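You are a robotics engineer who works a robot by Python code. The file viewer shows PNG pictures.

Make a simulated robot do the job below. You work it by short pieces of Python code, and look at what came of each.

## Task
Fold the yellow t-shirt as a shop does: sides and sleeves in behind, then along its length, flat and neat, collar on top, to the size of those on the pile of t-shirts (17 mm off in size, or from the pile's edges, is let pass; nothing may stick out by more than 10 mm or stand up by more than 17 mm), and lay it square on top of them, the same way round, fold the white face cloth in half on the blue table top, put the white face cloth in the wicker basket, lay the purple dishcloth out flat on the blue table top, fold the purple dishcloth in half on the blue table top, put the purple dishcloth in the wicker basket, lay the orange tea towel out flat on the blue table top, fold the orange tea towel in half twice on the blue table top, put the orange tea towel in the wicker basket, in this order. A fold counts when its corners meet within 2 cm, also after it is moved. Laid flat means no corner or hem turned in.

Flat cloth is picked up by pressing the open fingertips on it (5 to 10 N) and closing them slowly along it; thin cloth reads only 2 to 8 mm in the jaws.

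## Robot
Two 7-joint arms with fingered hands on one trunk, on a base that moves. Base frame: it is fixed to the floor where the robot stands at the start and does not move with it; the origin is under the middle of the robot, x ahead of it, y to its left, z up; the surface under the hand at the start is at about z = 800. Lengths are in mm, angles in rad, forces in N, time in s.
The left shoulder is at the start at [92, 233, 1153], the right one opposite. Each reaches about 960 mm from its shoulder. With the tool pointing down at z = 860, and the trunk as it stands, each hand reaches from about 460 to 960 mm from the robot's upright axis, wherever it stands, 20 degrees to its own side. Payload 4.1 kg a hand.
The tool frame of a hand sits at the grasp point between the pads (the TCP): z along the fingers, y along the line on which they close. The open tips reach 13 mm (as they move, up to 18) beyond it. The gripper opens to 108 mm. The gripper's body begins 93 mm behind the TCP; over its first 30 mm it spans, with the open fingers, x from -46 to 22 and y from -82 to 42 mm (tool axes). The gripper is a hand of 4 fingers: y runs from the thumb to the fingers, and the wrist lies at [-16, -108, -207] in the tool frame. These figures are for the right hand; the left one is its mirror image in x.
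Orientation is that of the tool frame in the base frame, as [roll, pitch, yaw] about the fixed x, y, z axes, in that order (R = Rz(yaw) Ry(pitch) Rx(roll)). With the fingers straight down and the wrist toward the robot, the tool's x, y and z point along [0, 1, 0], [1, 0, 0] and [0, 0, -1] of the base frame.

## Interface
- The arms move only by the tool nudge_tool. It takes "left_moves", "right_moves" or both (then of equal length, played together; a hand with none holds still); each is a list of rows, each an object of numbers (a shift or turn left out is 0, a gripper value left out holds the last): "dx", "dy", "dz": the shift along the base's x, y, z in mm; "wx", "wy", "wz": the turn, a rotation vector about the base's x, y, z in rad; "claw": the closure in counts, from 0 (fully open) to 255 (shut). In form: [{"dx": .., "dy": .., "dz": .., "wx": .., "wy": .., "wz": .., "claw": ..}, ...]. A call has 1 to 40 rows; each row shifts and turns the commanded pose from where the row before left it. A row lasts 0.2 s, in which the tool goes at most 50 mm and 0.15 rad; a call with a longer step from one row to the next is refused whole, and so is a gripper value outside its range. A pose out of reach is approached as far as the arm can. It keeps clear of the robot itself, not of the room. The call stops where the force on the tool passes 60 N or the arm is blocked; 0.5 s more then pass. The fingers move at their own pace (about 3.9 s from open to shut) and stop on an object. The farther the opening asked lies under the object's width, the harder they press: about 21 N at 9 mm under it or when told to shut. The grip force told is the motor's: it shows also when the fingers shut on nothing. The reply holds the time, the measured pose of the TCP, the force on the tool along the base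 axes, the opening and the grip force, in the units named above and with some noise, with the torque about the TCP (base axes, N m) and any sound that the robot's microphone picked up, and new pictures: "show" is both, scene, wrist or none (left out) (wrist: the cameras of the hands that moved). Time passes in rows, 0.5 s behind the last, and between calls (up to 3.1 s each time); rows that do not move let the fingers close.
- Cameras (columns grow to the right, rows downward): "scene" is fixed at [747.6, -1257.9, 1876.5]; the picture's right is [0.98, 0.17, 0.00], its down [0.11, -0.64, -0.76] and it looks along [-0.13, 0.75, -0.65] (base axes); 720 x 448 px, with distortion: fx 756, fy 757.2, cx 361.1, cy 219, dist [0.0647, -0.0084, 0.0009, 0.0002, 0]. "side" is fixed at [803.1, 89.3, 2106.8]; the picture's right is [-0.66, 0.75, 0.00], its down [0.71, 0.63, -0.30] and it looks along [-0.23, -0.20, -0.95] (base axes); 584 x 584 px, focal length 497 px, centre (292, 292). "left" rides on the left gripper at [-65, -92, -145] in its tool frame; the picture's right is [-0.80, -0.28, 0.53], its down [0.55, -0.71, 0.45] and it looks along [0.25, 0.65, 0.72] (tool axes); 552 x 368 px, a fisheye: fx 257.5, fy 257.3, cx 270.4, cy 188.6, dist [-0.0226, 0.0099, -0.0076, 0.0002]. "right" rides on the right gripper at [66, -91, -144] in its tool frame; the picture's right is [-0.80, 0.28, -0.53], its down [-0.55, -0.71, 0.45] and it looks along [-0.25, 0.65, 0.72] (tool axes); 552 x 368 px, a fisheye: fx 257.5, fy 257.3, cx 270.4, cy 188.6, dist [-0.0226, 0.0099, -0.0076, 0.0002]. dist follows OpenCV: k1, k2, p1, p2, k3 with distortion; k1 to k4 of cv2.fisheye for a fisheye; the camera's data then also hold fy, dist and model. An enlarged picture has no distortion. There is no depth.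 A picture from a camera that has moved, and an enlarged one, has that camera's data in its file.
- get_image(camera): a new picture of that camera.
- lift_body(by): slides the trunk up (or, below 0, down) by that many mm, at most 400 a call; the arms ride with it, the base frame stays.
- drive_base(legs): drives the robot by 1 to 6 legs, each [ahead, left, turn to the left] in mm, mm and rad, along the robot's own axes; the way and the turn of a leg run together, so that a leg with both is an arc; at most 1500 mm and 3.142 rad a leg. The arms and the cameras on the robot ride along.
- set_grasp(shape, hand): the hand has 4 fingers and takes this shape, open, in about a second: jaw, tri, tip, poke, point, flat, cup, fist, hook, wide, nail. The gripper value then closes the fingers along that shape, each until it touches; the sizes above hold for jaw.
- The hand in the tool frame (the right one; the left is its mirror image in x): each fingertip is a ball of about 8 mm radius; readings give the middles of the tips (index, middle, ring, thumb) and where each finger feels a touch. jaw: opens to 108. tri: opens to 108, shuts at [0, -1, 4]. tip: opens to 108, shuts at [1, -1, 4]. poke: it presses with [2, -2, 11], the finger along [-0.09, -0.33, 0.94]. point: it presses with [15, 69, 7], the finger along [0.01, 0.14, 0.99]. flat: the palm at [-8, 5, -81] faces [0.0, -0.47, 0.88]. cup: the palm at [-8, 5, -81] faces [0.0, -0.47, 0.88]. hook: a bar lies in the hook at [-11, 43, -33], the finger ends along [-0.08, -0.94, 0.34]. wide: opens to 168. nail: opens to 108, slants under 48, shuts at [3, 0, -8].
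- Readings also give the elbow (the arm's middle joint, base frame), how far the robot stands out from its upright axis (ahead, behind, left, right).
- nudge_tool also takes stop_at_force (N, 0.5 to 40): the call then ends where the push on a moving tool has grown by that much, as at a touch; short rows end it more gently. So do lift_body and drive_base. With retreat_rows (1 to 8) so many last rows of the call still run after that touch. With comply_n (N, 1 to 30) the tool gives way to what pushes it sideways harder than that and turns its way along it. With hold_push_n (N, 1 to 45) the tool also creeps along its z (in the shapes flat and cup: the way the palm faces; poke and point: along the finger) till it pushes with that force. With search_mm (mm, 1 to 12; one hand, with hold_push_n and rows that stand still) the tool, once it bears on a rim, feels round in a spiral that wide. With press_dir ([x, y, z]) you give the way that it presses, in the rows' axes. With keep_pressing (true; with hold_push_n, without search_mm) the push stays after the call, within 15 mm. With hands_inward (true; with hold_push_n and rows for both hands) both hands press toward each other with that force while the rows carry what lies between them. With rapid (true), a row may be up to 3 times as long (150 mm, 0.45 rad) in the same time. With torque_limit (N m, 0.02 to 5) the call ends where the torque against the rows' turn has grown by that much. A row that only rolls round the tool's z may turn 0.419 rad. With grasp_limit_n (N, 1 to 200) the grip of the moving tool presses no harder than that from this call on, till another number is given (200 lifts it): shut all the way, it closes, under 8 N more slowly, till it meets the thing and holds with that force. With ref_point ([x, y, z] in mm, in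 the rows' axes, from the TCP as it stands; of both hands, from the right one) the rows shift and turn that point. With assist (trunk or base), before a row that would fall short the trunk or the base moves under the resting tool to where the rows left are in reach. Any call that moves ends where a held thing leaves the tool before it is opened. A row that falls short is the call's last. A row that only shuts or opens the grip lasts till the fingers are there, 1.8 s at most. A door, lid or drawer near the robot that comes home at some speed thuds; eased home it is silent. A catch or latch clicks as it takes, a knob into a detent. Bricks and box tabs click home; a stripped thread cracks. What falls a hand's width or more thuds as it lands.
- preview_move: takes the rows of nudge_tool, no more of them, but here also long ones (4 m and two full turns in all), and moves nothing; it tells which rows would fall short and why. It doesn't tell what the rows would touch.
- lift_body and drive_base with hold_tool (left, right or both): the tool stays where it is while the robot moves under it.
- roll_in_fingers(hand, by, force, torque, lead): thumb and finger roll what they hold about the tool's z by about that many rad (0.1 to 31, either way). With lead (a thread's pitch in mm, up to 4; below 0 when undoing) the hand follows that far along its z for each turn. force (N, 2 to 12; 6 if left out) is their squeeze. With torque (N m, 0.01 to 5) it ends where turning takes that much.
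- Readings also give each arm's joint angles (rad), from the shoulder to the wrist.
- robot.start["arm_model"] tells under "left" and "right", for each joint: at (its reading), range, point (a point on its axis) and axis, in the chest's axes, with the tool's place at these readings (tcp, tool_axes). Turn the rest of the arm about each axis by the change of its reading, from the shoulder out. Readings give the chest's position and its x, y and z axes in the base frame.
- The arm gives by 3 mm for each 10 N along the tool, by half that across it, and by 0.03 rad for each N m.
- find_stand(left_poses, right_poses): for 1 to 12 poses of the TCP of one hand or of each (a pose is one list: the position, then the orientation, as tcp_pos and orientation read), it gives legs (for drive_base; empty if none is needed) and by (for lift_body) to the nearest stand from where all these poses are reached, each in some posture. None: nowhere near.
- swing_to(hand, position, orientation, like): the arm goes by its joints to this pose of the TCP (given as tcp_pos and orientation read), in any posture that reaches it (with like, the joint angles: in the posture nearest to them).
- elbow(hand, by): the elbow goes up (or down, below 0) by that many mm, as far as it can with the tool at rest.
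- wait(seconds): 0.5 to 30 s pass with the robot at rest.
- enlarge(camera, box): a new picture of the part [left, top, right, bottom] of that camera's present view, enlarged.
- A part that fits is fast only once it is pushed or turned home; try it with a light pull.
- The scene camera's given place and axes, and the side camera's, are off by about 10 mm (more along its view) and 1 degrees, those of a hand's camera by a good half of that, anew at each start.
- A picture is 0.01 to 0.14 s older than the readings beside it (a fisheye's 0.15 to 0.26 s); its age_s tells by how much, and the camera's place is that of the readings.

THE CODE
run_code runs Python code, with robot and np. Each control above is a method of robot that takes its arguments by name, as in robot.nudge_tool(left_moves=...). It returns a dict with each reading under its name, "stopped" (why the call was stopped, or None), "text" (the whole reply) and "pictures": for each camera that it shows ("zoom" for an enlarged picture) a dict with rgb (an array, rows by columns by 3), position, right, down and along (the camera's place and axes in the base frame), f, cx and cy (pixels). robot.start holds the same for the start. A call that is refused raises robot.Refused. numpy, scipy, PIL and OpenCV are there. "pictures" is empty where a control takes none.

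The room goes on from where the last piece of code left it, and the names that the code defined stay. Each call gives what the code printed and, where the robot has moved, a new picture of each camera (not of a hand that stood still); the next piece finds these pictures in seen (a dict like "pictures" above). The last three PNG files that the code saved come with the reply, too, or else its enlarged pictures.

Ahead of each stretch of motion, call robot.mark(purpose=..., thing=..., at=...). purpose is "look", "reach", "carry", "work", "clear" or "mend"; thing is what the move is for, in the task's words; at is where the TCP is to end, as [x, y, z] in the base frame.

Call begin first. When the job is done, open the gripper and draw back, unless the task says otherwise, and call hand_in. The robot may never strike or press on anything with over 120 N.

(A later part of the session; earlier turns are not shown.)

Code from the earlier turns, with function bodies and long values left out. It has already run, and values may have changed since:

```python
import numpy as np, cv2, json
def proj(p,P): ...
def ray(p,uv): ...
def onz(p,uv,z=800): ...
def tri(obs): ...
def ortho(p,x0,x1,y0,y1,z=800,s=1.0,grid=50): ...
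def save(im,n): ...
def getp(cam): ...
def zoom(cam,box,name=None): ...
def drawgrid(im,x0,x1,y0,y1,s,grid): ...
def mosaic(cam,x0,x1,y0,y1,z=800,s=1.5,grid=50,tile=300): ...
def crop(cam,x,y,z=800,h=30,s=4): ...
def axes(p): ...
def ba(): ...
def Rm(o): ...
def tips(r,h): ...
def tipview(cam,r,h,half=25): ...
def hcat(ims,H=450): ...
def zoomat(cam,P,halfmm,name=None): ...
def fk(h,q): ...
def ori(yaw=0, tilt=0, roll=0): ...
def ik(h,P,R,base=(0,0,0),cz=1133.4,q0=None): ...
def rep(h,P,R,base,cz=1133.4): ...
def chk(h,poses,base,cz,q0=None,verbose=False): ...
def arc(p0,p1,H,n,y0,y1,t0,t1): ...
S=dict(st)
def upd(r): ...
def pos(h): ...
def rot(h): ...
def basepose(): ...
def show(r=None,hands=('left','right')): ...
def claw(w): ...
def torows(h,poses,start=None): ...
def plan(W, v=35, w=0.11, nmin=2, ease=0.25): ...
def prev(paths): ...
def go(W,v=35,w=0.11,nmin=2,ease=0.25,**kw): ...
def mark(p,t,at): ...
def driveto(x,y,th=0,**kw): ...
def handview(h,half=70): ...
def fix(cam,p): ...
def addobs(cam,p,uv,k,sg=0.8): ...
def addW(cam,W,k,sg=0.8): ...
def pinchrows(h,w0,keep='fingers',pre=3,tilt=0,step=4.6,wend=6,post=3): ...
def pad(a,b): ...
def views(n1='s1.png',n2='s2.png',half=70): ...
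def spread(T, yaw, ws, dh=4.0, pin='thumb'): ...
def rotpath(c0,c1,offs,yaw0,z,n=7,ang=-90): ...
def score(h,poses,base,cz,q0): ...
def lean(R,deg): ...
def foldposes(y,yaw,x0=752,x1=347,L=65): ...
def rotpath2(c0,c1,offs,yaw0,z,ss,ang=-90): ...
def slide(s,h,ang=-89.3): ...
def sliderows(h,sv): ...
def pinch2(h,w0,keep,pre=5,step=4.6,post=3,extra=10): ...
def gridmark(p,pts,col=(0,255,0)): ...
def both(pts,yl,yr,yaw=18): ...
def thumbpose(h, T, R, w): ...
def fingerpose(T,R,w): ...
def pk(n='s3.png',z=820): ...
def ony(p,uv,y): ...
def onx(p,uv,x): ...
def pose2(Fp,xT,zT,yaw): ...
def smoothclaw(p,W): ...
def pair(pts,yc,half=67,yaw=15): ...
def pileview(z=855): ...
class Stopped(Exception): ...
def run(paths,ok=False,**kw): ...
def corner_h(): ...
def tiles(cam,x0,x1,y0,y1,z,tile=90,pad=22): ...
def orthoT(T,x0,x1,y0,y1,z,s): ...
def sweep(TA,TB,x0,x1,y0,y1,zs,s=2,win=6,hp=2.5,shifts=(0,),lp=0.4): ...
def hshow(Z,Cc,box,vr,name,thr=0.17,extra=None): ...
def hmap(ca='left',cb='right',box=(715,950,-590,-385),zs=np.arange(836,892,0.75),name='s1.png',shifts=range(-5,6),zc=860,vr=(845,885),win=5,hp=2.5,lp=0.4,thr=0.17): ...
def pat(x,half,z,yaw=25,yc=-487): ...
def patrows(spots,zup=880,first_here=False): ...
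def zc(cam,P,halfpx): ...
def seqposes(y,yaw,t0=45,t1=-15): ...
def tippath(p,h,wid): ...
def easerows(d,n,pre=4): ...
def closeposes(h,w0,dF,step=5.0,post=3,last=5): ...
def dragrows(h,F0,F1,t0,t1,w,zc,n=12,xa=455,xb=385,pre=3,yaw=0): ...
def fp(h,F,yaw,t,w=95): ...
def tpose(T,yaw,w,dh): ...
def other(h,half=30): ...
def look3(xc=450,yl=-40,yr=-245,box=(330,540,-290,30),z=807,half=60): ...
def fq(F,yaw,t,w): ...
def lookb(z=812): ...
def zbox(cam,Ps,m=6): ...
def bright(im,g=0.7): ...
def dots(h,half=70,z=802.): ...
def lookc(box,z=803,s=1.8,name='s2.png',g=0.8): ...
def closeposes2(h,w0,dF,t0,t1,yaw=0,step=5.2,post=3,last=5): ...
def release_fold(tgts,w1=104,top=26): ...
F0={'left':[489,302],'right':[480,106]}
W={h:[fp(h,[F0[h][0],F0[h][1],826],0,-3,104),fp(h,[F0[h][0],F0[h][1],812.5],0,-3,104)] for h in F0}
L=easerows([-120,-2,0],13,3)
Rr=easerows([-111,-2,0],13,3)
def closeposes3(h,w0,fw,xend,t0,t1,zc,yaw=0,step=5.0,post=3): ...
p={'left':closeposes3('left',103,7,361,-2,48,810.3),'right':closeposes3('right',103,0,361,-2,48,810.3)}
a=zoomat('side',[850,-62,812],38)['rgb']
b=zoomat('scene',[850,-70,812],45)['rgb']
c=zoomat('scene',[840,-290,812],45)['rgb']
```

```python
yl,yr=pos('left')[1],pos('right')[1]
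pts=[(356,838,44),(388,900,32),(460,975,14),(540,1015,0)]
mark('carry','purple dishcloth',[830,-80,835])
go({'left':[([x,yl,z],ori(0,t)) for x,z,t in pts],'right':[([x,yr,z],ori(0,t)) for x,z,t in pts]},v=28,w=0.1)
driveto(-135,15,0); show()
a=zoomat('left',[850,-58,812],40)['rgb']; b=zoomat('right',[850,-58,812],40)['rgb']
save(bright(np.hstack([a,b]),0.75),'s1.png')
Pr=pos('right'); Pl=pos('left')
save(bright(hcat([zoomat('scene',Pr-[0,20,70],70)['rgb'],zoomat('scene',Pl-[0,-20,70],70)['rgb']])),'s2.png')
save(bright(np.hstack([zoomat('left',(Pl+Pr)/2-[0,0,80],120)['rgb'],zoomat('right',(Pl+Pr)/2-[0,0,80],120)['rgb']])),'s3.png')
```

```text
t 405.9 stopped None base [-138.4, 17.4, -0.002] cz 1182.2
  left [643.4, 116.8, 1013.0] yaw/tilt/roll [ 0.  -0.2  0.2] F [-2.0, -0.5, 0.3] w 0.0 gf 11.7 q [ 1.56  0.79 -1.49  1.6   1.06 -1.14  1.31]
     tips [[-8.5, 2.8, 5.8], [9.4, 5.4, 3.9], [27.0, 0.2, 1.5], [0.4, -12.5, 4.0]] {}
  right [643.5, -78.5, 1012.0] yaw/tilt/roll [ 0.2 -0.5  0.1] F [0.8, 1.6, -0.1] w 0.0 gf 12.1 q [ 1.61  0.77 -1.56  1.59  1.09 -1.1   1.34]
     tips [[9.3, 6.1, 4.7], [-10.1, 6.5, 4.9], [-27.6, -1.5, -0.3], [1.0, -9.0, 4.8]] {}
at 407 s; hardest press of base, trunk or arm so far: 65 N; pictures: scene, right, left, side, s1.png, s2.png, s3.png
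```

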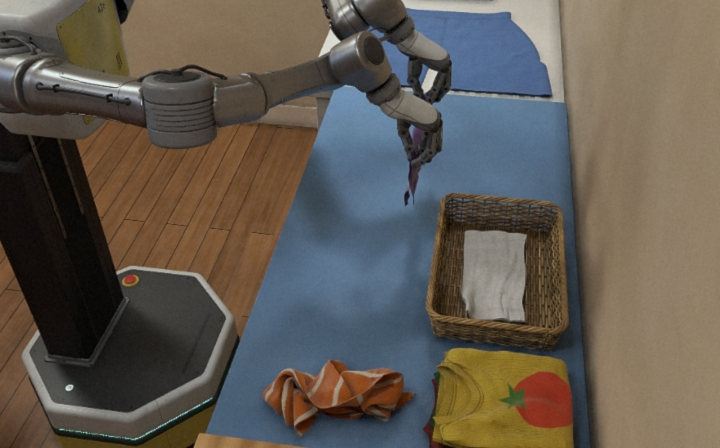

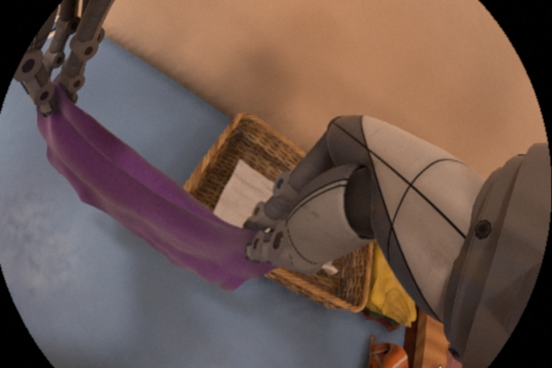

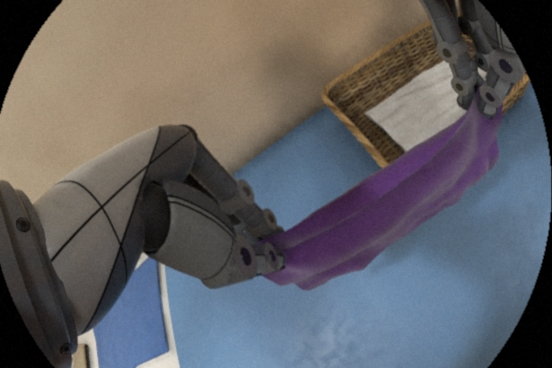

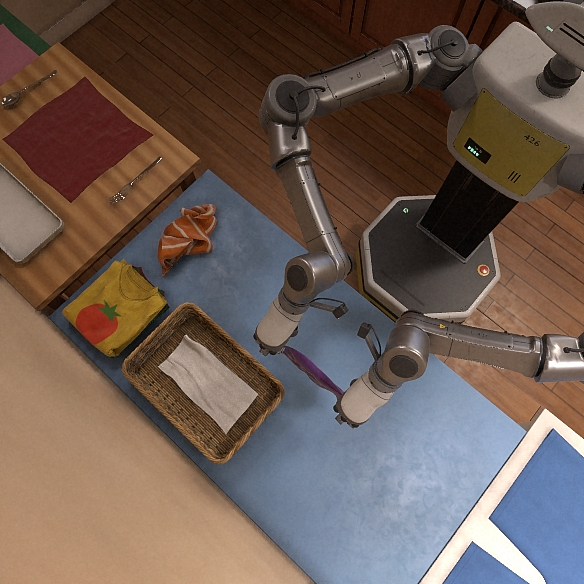

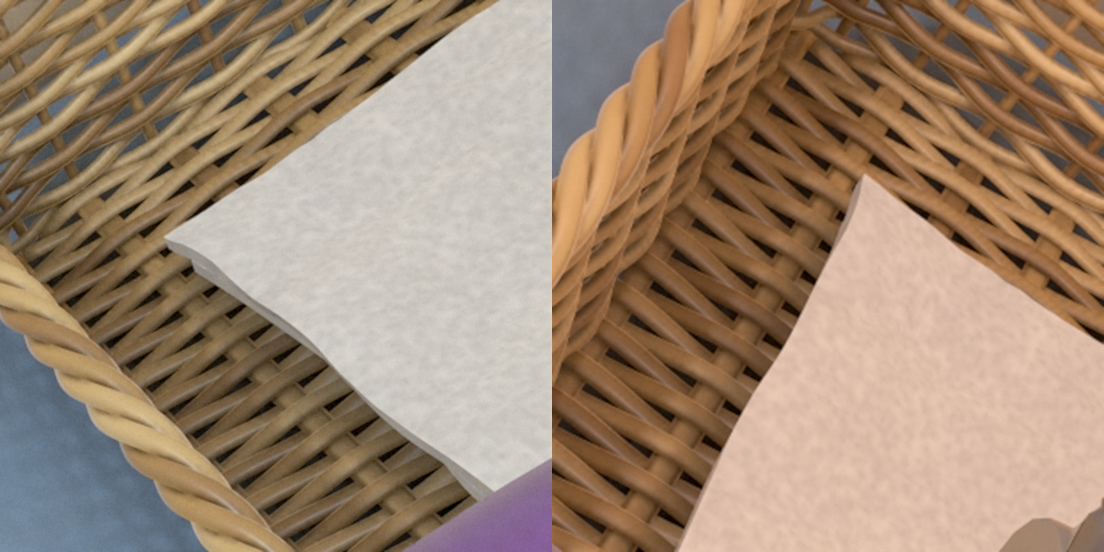

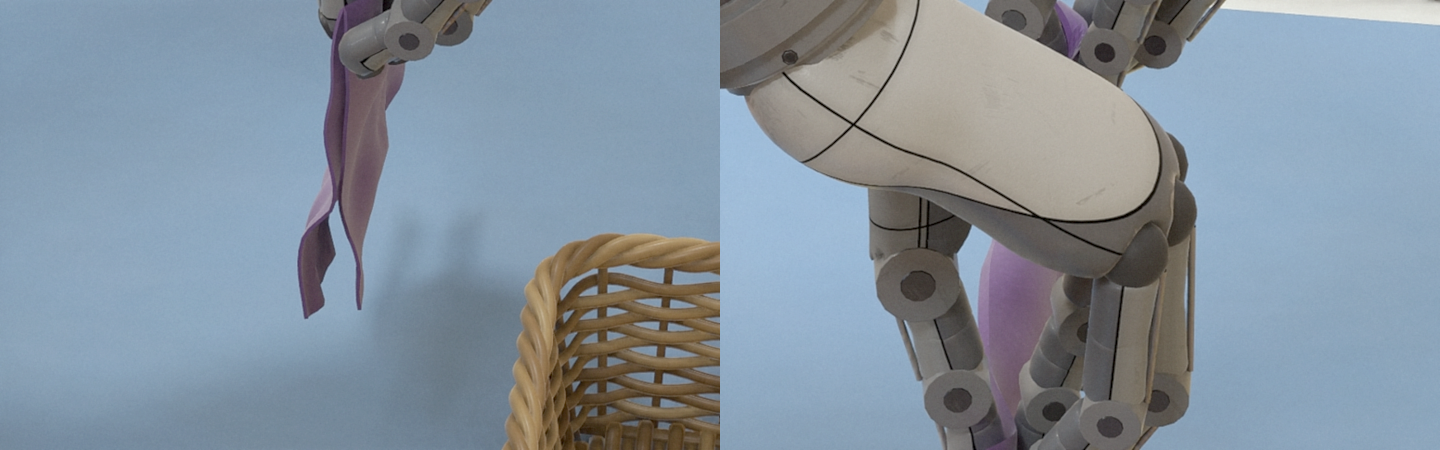

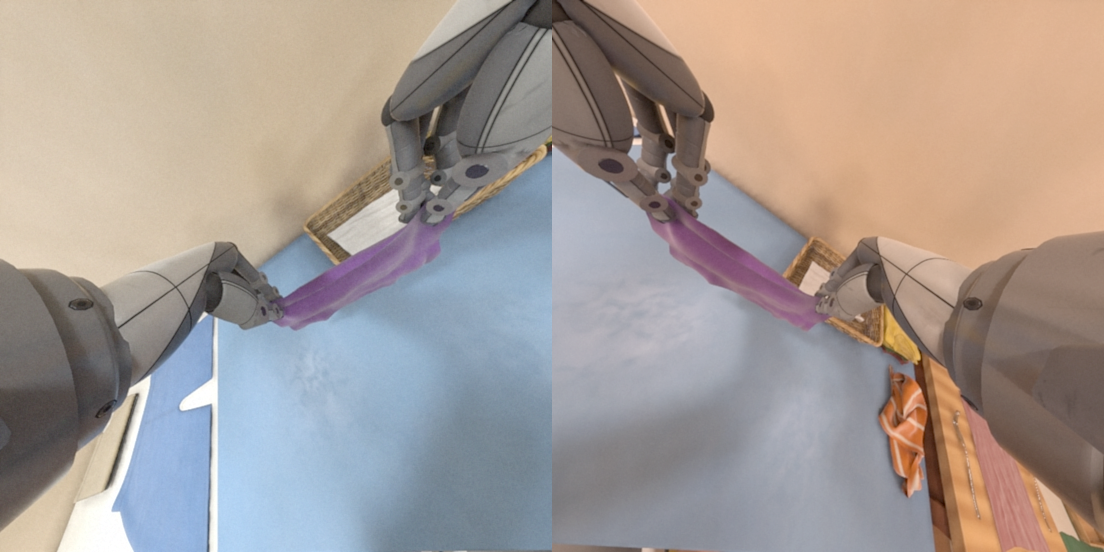

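```python
pp=zoomat('left',[850,-58,812],40)
print('top',[np.round(onz(pp,np.array([166,237.]),z),1) for z in (816,820)],'bottom',np.round(onz(pp,np.array([193,258.]),810),1))
mark('carry','purple dishcloth',[780,-80,840])
driveto(-30,-170,0)
yl,yr=-80,-275
pts=[(835,995,6),(878,945,8),(870,919,8),(852,907,8),(826,890,7),(799,865,5),(780,839,3)]
p=plan({'left':[([x,yl,z],ori(0,t)) for x,z,t in pts],'right':[([x,yr,z],ori(0,t)) for x,z,t in pts]},v=16,w=0.08); prev(p)
run(p); show()
lookb(820)
```

```text
top [array([878.8, -52.6, 816. ]), array([875. , -51.5, 820. ])] bottom [872.5 -55.1 810. ]
rows 26 every row is in reach
left fingertips at the last pose, as now bent (base frame): [[783.0, -88.0, 834.0], [785.0, -71.0, 835.0], [780.0, -53.0, 838.0], [768.0, -80.0, 835.0]]
right fingertips at the last pose, as now bent (base frame): [[785.0, -266.0, 834.0], [786.0, -285.0, 835.0], [777.0, -302.0, 840.0], [771.0, -274.0, 835.0]]
t 415.4 stopped None base [-32.1, -170.6, 0.005] cz 1182.3
  left [779.5, -79.9, 839.2] yaw/tilt/roll [ 0.   3.1 -0.1] F [0.8, -1.3, 1.8] w 0.0 gf 12.2 q [ 1.31  0.61 -1.57  1.36  0.73 -0.92  1.42]
     tips [[-8.5, 2.8, 5.8], [9.4, 5.4, 3.9], [27.0, 0.2, 1.5], [0.4, -12.5, 4.0]] {}
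  right [779.5, -275.1, 839.2] yaw/tilt/roll [0.  3.2 0. ] F [1.4, -0.4, -0.4] w 0.0 gf 12.2 q [ 1.34  0.62 -1.64  1.37  0.75 -0.89  1.46]
     tips [[9.3, 6.1, 4.7], [-10.1, 6.5, 4.9], [-27.6, -1.5, -0.3], [1.0, -9.0, 4.8]] {}
at 415 s; hardest press of base, trunk or arm so far: 65 N; pictures: scene, right, left, side, s3.png, s1.png
```

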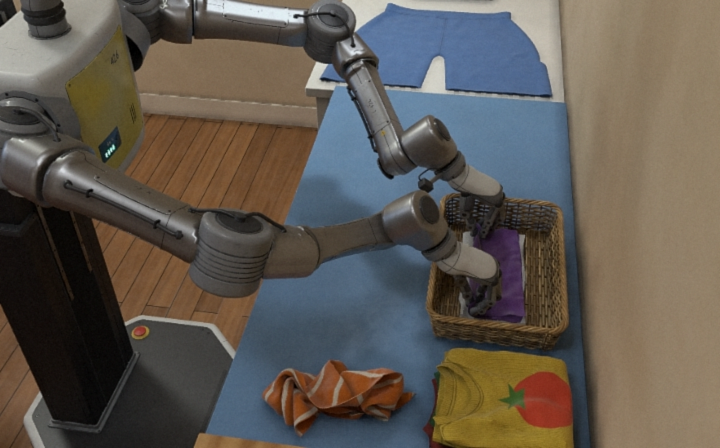

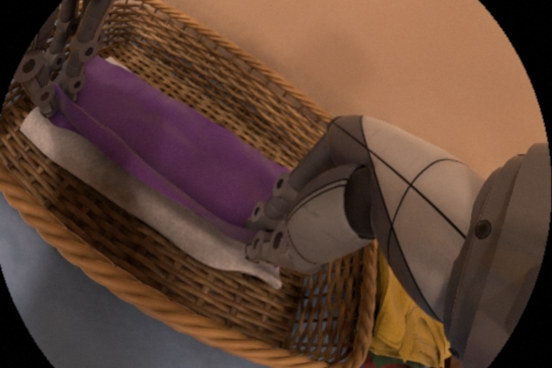

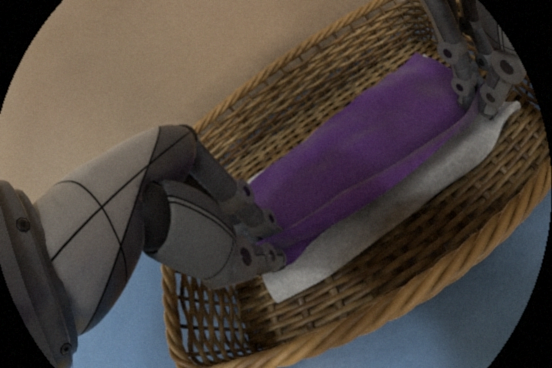

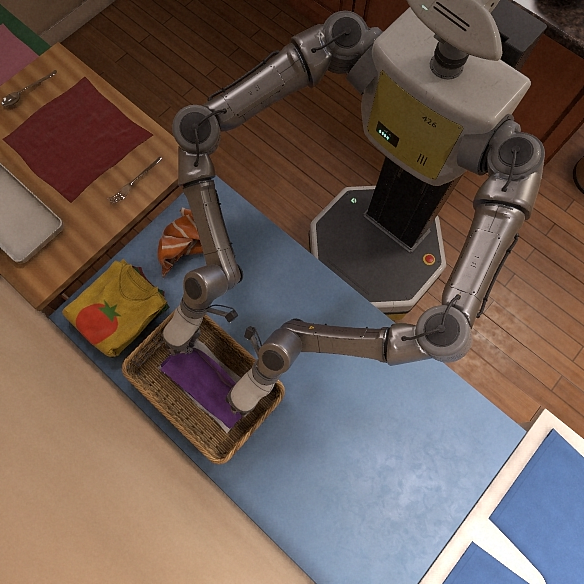

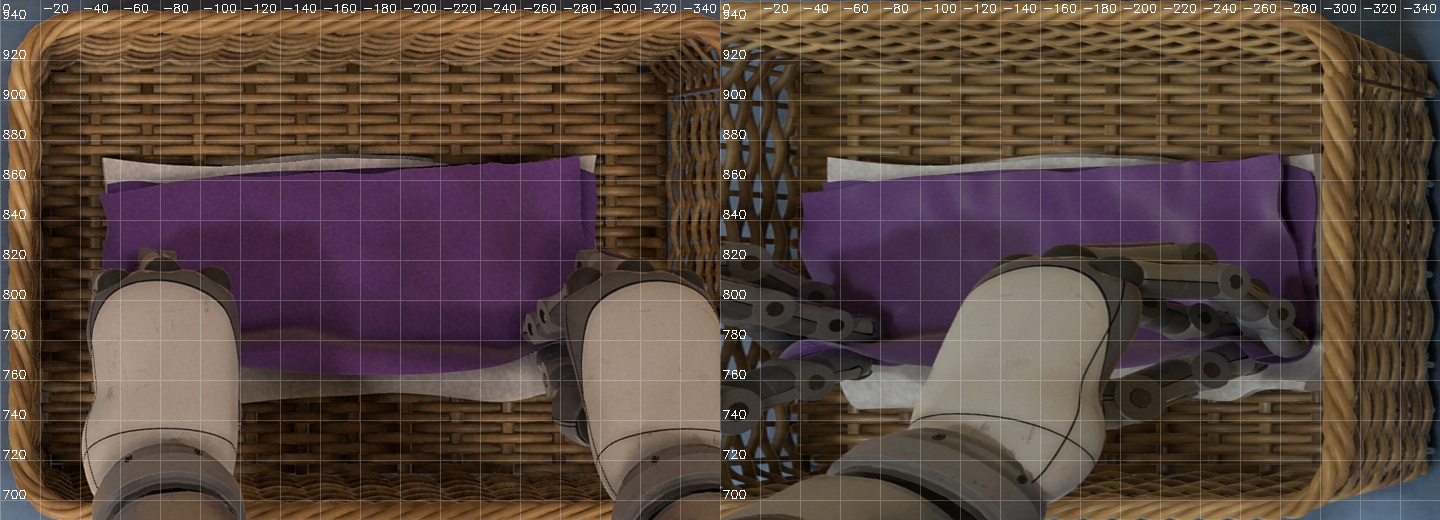

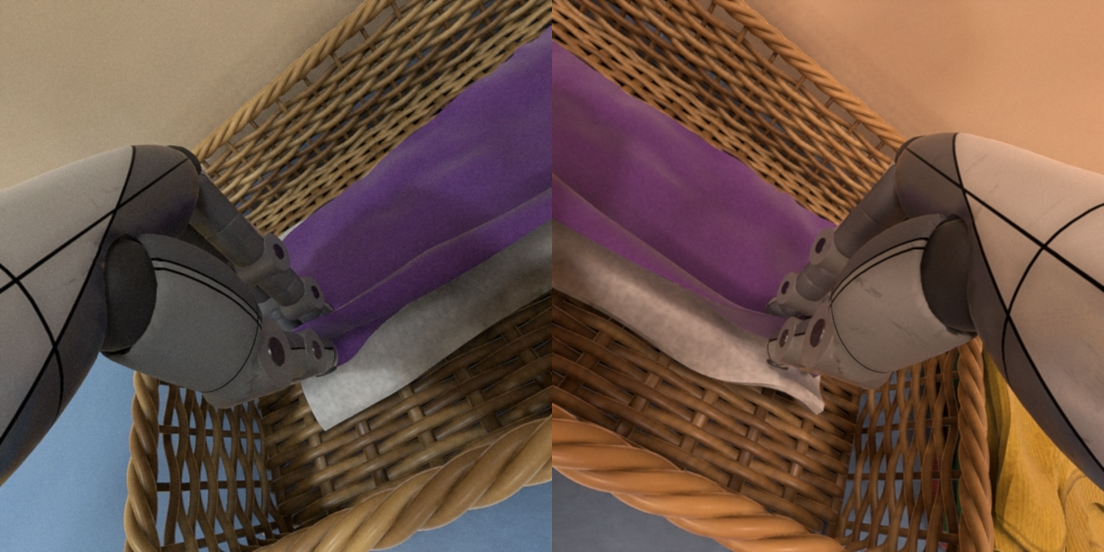

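```python
def release_basket(ends,fw=6):
    p={}
    for h in ('left','right'):
        F=pos(h)+rot(h)@[0,7,4]; out=[]
        for w,t,dz in zip([8,14,20,26,32,38,38],[3,2,2,1,1,0,0],[0,1,2,3,6,12,24]):
            out.append(fingerpose(F+[fw*w/38,0,dz],ori(0,t),w))
        P,R,c=out[-1]; E,yaw=ends[h]
        for a,z in ((0.0,892),(0.02,928),(0.1,962),(0.26,987),(0.46,1000),(0.66,1004),(0.84,1004),(0.95,1002),(1,1000)):
            out.append((np.array([P[0]+(E[0]-P[0])*a,P[1]+(E[1]-P[1])*a,z]),ori(yaw*a,0),c))
        p[h]=out
    return p
p=release_basket({'left':([650,-215],-12),'right':([640,-450],10)})
mark('clear','purple dishcloth',p['right'][-1][0])
prev(p); run(p); show()
save(bright(np.hstack([mosaic('side',720,900,-330,-30,z=822,s=2.4,grid=20),mosaic('scene',720,900,-330,-30,z=822,s=2.4,grid=20)])),'s3.png')
save(bright(np.hstack([mosaic('side',420,715,-610,-400,z=830,s=3.2,grid=20),mosaic('scene',420,715,-610,-400,z=830,s=3.2,grid=20)])),'s2.png')
save(bright(zoomat('scene',[570,-510,825],95)['rgb']),'s1.png')
```

```text
rows 16 every row is in reach
left fingertips at the last pose, as now bent (base frame): [[651.0, -224.0, 995.0], [657.0, -207.0, 996.0], [656.0, -189.0, 999.0], [638.0, -213.0, 996.0]]
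right fingertips at the last pose, as now bent (base frame): [[643.0, -440.0, 995.0], [648.0, -459.0, 995.0], [643.0, -477.0, 1001.0], [631.0, -451.0, 996.0]]
t 419.7 stopped None base [-32.2, -170.6, 0.005] cz 1181.6
  left [649.9, -215.3, 1000.0] yaw/tilt/roll [-11.8  -0.2   0.3] F [0.2, 0.5, 0.4] w 37.4 gf 0.0 q [ 1.57  0.63 -1.47  1.82  0.96 -1.24  1.46]
     tips [[-9.5, 25.5, 3.7], [10.0, 26.9, 3.1], [27.6, 27.5, 0.0], [2.0, -27.9, 3.6]] {}
  right [640.1, -450.9, 999.8] yaw/tilt/roll [10.   0.1  0. ] F [0.2, -1.3, -0.1] w 36.7 gf 0.1 q [ 1.47  1.33 -1.57  2.06  1.03 -0.89  1.13]
     tips [[8.7, 27.2, 4.2], [-10.1, 26.5, 3.7], [-27.3, 26.9, 0.1], [-2.1, -27.6, 2.7]] {}
at 420 s; hardest press of base, trunk or arm so far: 65 N; pictures: scene, right, left, side, s3.png, s2.png, s1.png
```

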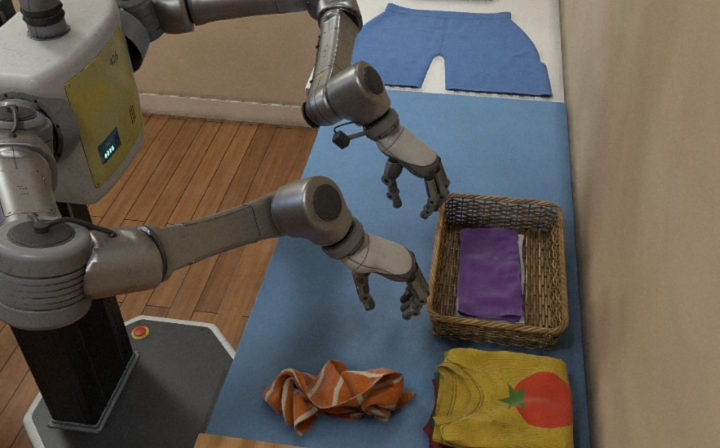

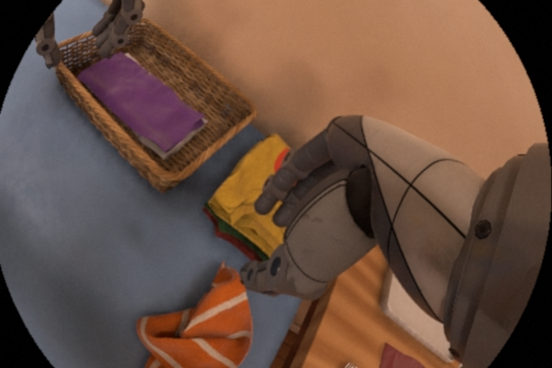

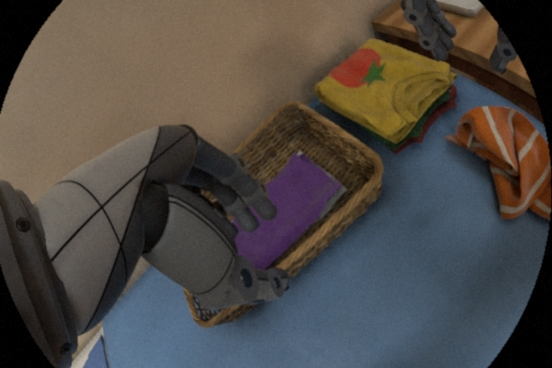

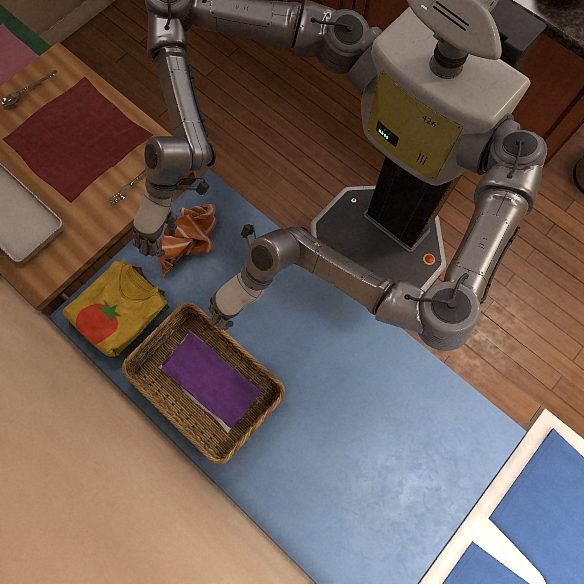

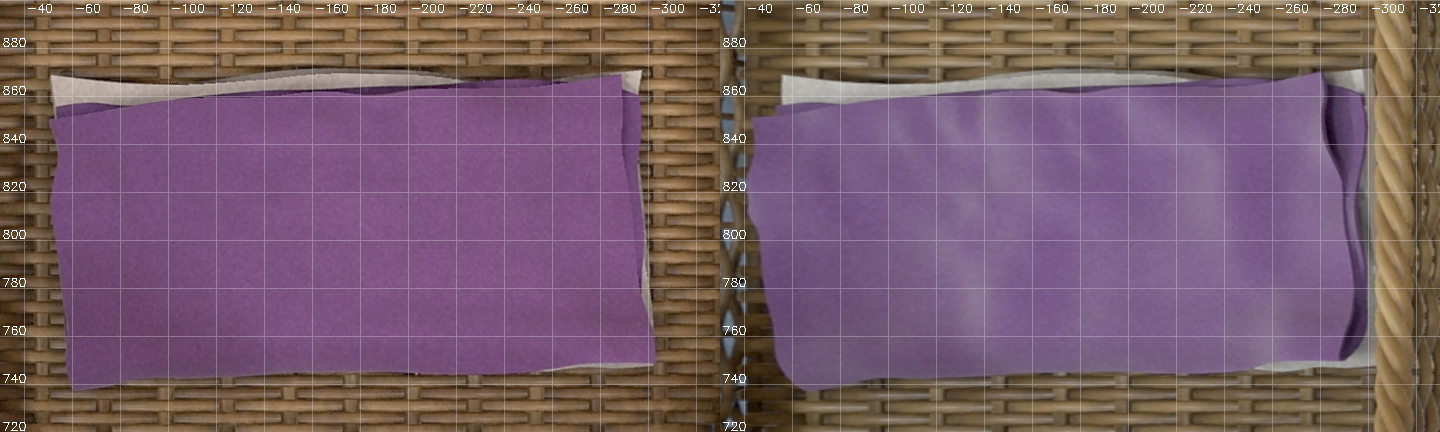

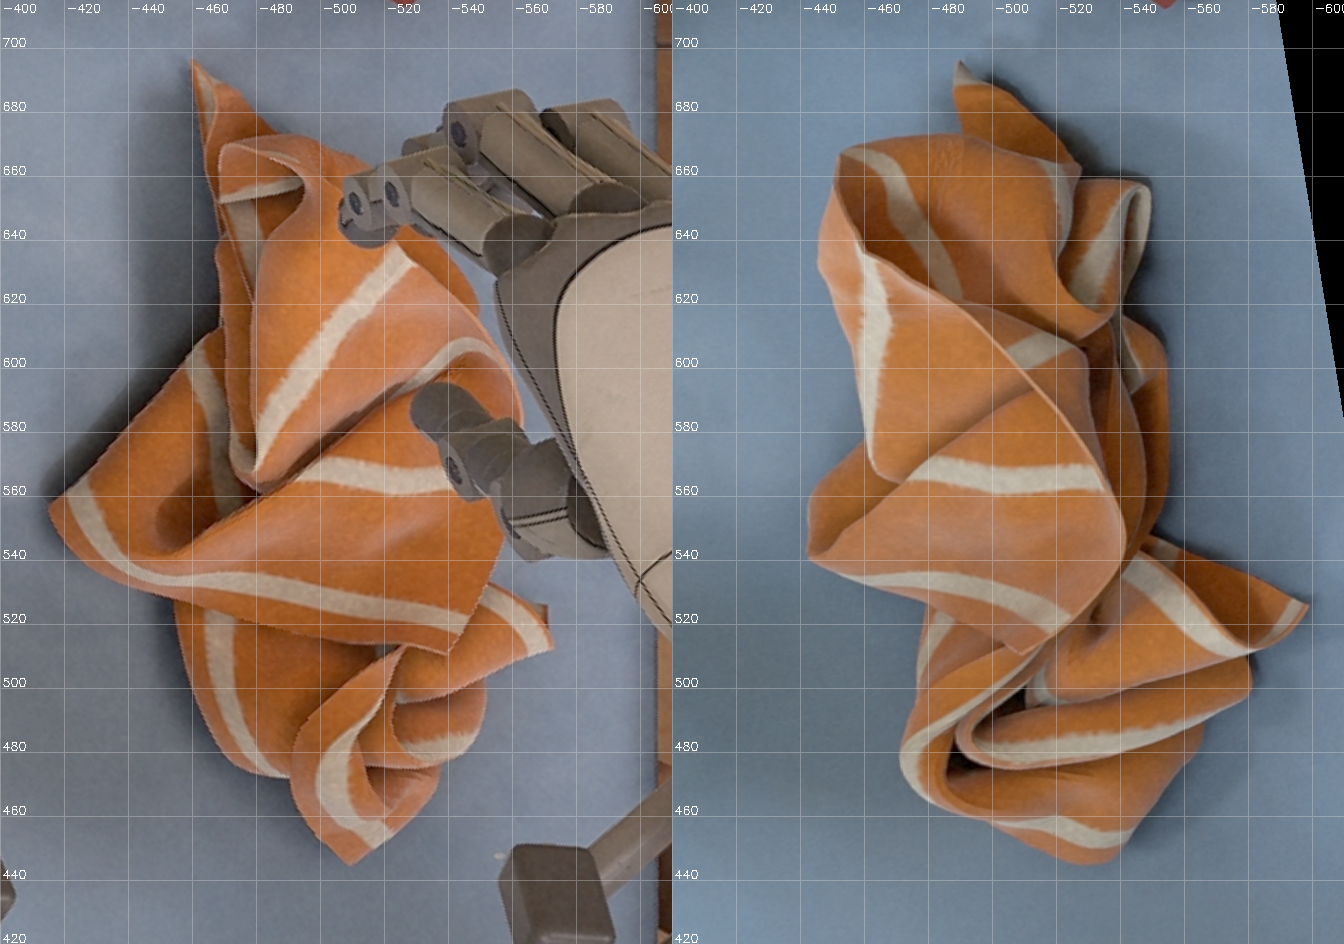

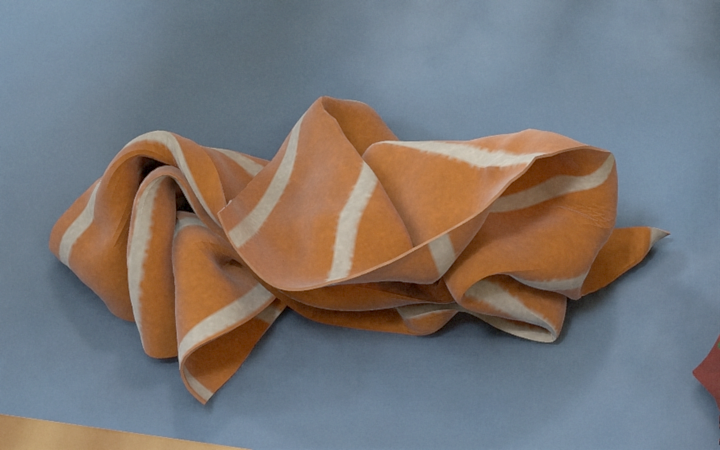

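```python
Rt=ori(40,10); Pt=np.array([516,-528,900.])
print(rep('right',Pt-[0,0,50],Rt,basepose(),1181))
p=plan({'right':[(np.array([570,-495,965.]),ori(26,5),claw(30)),(Pt,Rt)]},v=28,w=0.1); prev(p)
mark('reach','orange tea towel',Pt-[0,0,50])
sv={'side':zoomat('side',[520,-525,845],45),'scene':zoomat('scene',[520,-525,845],45)}
run(p); show(hands=('right',))
sv['right']=zoomat('right',[520,-525,845],45)
save(bright(np.hstack([sv['side']['rgb'][:552],sv['right']['rgb']])),'s1.png'); save(bright(sv['scene']['rgb']),'s2.png')
```

```text
r [ 516 -528  850] e=0 m=0.39(j4) q=[ 0.1  1.1 -0.3  2.1  1.2 -0.8 -0.1] el=[  96 -754 1022]
rows 9 every row is in reach
right fingertips at the last pose, as now bent (base frame): [[531.0, -503.0, 901.0], [543.0, -517.0, 901.0], [553.0, -531.0, 905.0], [496.0, -546.0, 892.0]]
t 422.5 stopped None base [-32.2, -170.6, 0.005] cz 1181.6
  right [515.9, -526.7, 900.7] yaw/tilt/roll [39.9 10.   0.1] F [0.7, -1.0, 0.4] w 29.9 gf 0.0 q [ 1.11  1.67 -1.67  2.2   0.85 -0.17  0.59]
     tips [[8.1, 22.5, 4.8], [-9.8, 23.0, 4.9], [-26.9, 23.2, 0.2], [-0.6, -23.1, 3.1]] {}
at 423 s; hardest press of base, trunk or arm so far: 65 N; pictures: scene, right, side, s1.png, s2.png
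```

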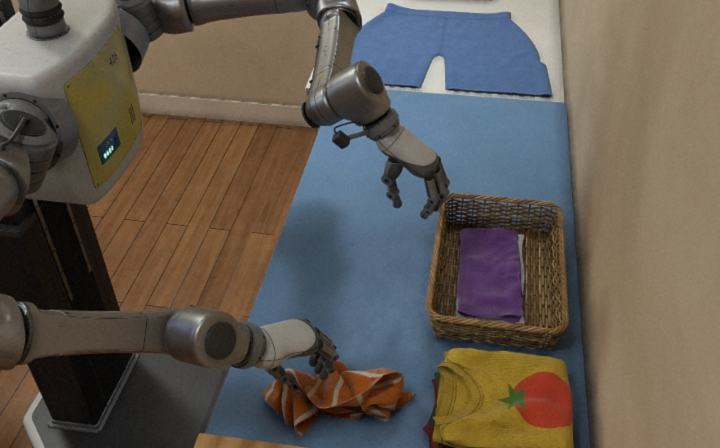

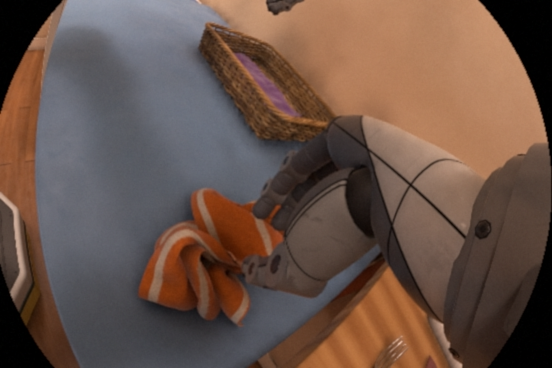

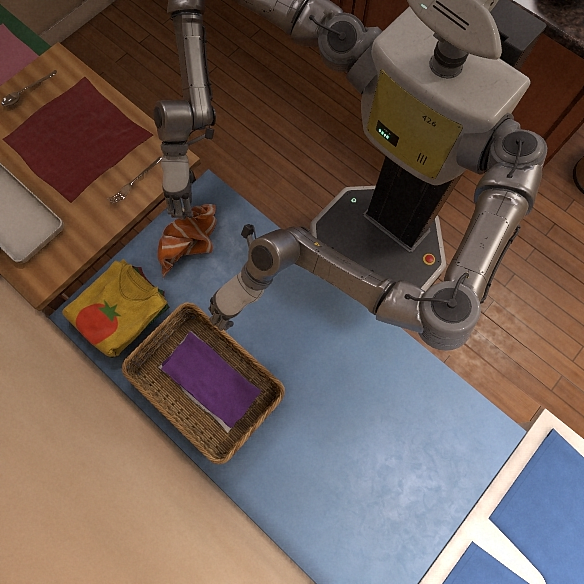

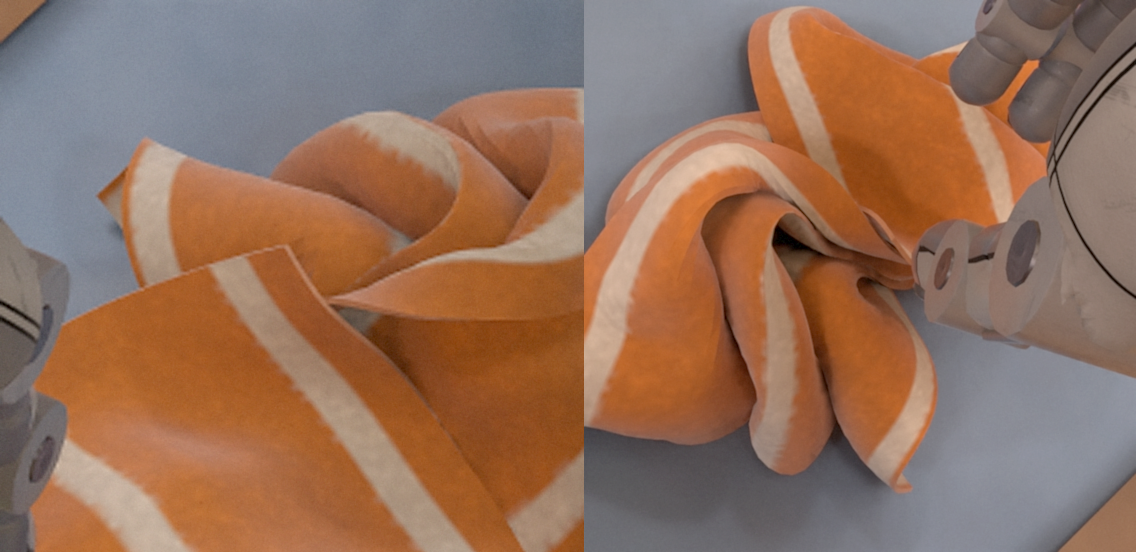

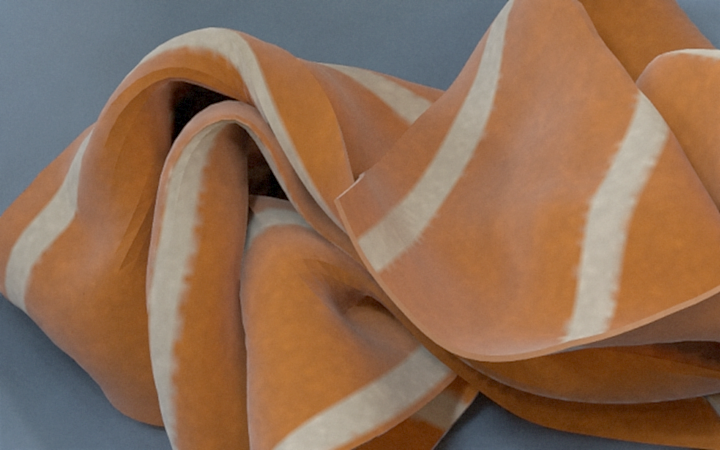

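```python
show()
sv={}
sv['side']=zoomat('side',[540,-510,835],110); sv['scene']=zoomat('scene',[540,-510,835],90); sv['right']=zoomat('right',[517,-527,850],70)
save(hcat([sv['side']['rgb'],sv['scene']['rgb']],584),'s1.png')
save(sv['right']['rgb'],'s2.png')
save(np.hstack([getp('side')['rgb'], cv2.resize(getp('scene')['rgb'],(938,584))]),'s3.png')
for k in sv: print(k,sv[k]['rgb'].shape,proj(sv[k],[517,-527,857]))
```

```text
t 422.5 stopped None base [-32.2, -170.6, 0.005] cz 1181.6
  left [649.9, -215.3, 999.9] yaw/tilt/roll [-11.8  -0.2   0.3] F [0.5, 0.5, 0.3] w 37.4 gf 0.1 q [ 1.57  0.63 -1.47  1.82  0.97 -1.24  1.46]
     tips [[-9.5, 25.5, 3.7], [10.0, 26.9, 3.1], [27.6, 27.5, 0.0], [2.0, -27.9, 3.6]] {}
  right [515.9, -526.7, 900.7] yaw/tilt/roll [39.9 10.   0.1] F [0.7, -1.0, 0.4] w 29.9 gf 0.0 q [ 1.11  1.67 -1.67  2.2   0.85 -0.17  0.59]
     tips [[8.1, 22.5, 4.8], [-9.8, 23.0, 4.9], [-26.9, 23.2, 0.2], [-0.6, -23.1, 3.1]] {}
side (584, 584, 3) [293.87735835 196.20653209]
scene (450, 720, 3) [289.33322053 217.44038616]
right (552, 552, 3) [318.57705545 224.28451697]
at 423 s; hardest press of base, trunk or arm so far: 65 N; pictures: s1.png, s2.png, s3.png
```

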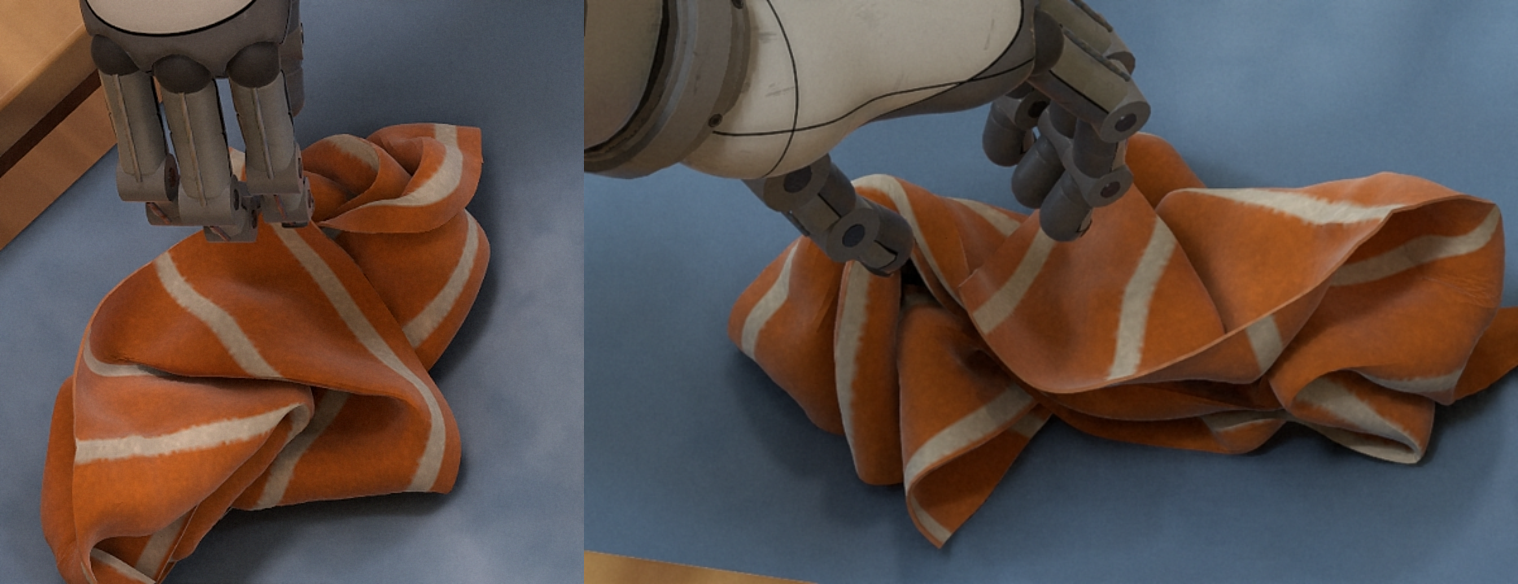

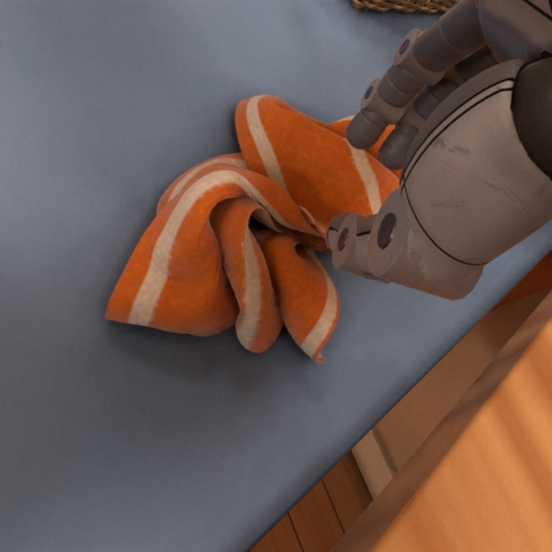

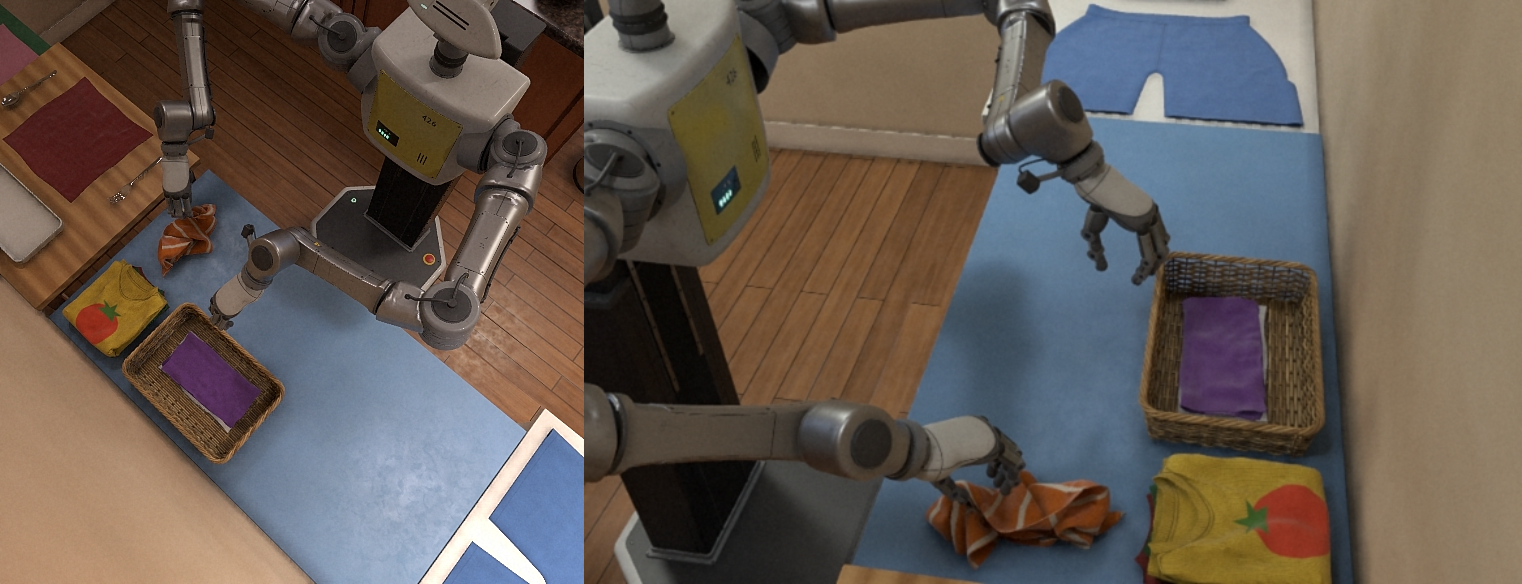

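```python
z1=zoomat('scene',[520,-522,850],42); z2=zoomat('right',[520,-522,850],45); z3=zoomat('side',[520,-522,850],50); z4=zoomat('left',[520,-522,850],70)
save(bright(z1['rgb']),'s1.png'); save(bright(np.hstack([z2['rgb'],z4['rgb']])),'s2.png'); save(bright(z3['rgb']),'s3.png')
for z in (z1,z2,z3,z4): print(z['rgb'].shape,proj(z,[517,-527,857]))
print(tips(S,'right'))
```

```text
(450, 720, 3) [336.24145441 225.59562178]
(552, 552, 3) [310.91679416 258.44537545]
(584, 584, 3) [280.01554732 249.8842296 ]
(552, 552, 3) [571.9246322  244.64176496]
[[ 528.34550551 -505.73895238  899.89758167]
 [ 540.21604404 -519.14634086  899.85015548]
 [ 550.71309178 -532.67126634  904.47923526]
 [ 499.2341305  -541.39321935  893.63331059]]
at 423 s; hardest press of base, trunk or arm so far: 65 N; pictures: s1.png, s2.png, s3.png
```

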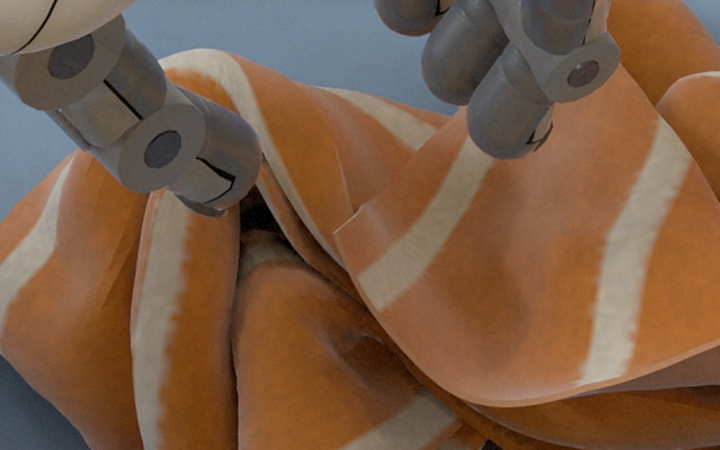

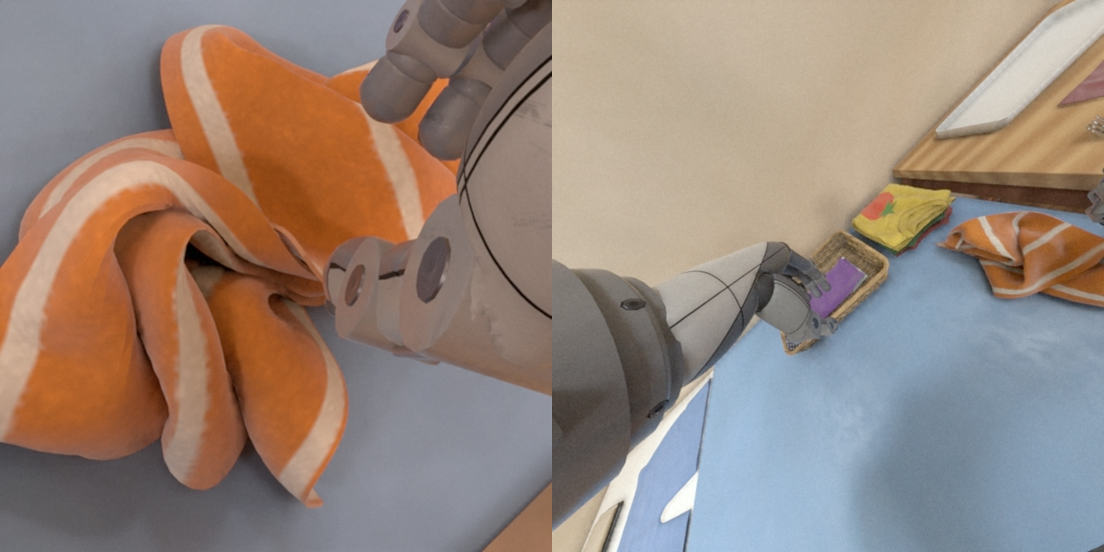

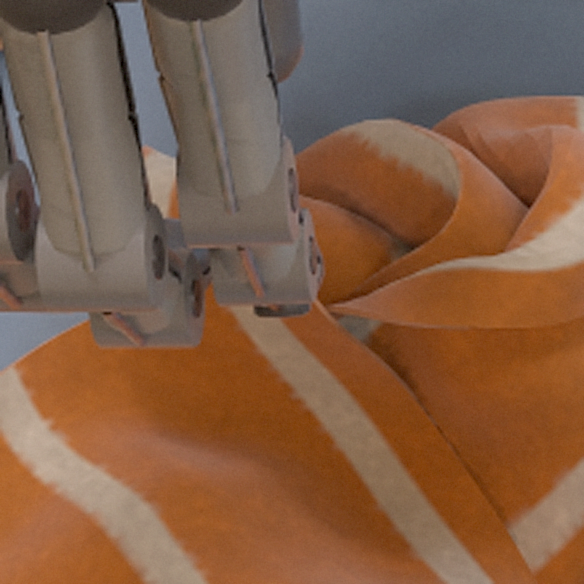

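```python
z2=zoomat('right',[520,-522,850],20)
im=bright(z2['rgb']).copy(); im3=bright(z3['rgb']).copy()
for z in range(835,871,5):
    P=onz(z1,(334,233),z); uv=proj(z2,P); print(z,np.round(P,1),np.round(uv),np.round(proj(z3,P)))
    cv2.circle(im,tuple(int(a) for a in uv),2,(0,255,0),-1); cv2.putText(im,str(z),tuple(int(a)+4 for a in uv),0,0.35,(0,255,0))
    cv2.circle(im3,tuple(int(a) for a in proj(z3,P)),2,(0,255,0),-1)
save(np.hstack([im,bright(z2['rgb'])]),'s1.png')
```

```text
835 [ 511.9 -512.7  835. ] [133. 268.] [382. 337.]
840 [ 513.1 -516.3  840. ] [173. 275.] [358. 316.]
845 [ 514.2 -519.9  845. ] [216. 283.] [333. 295.]
850 [ 515.4 -523.5  850. ] [259. 292.] [309. 274.]
855 [ 516.5 -527.1  855. ] [304. 300.] [284. 253.]
860 [ 517.6 -530.7  860. ] [350. 309.] [259. 231.]
865 [ 518.8 -534.3  865. ] [397. 318.] [234. 210.]
870 [ 519.9 -538.   870. ] [447. 327.] [208. 188.]
at 423 s; hardest press of base, trunk or arm so far: 65 N; pictures: s1.png
```

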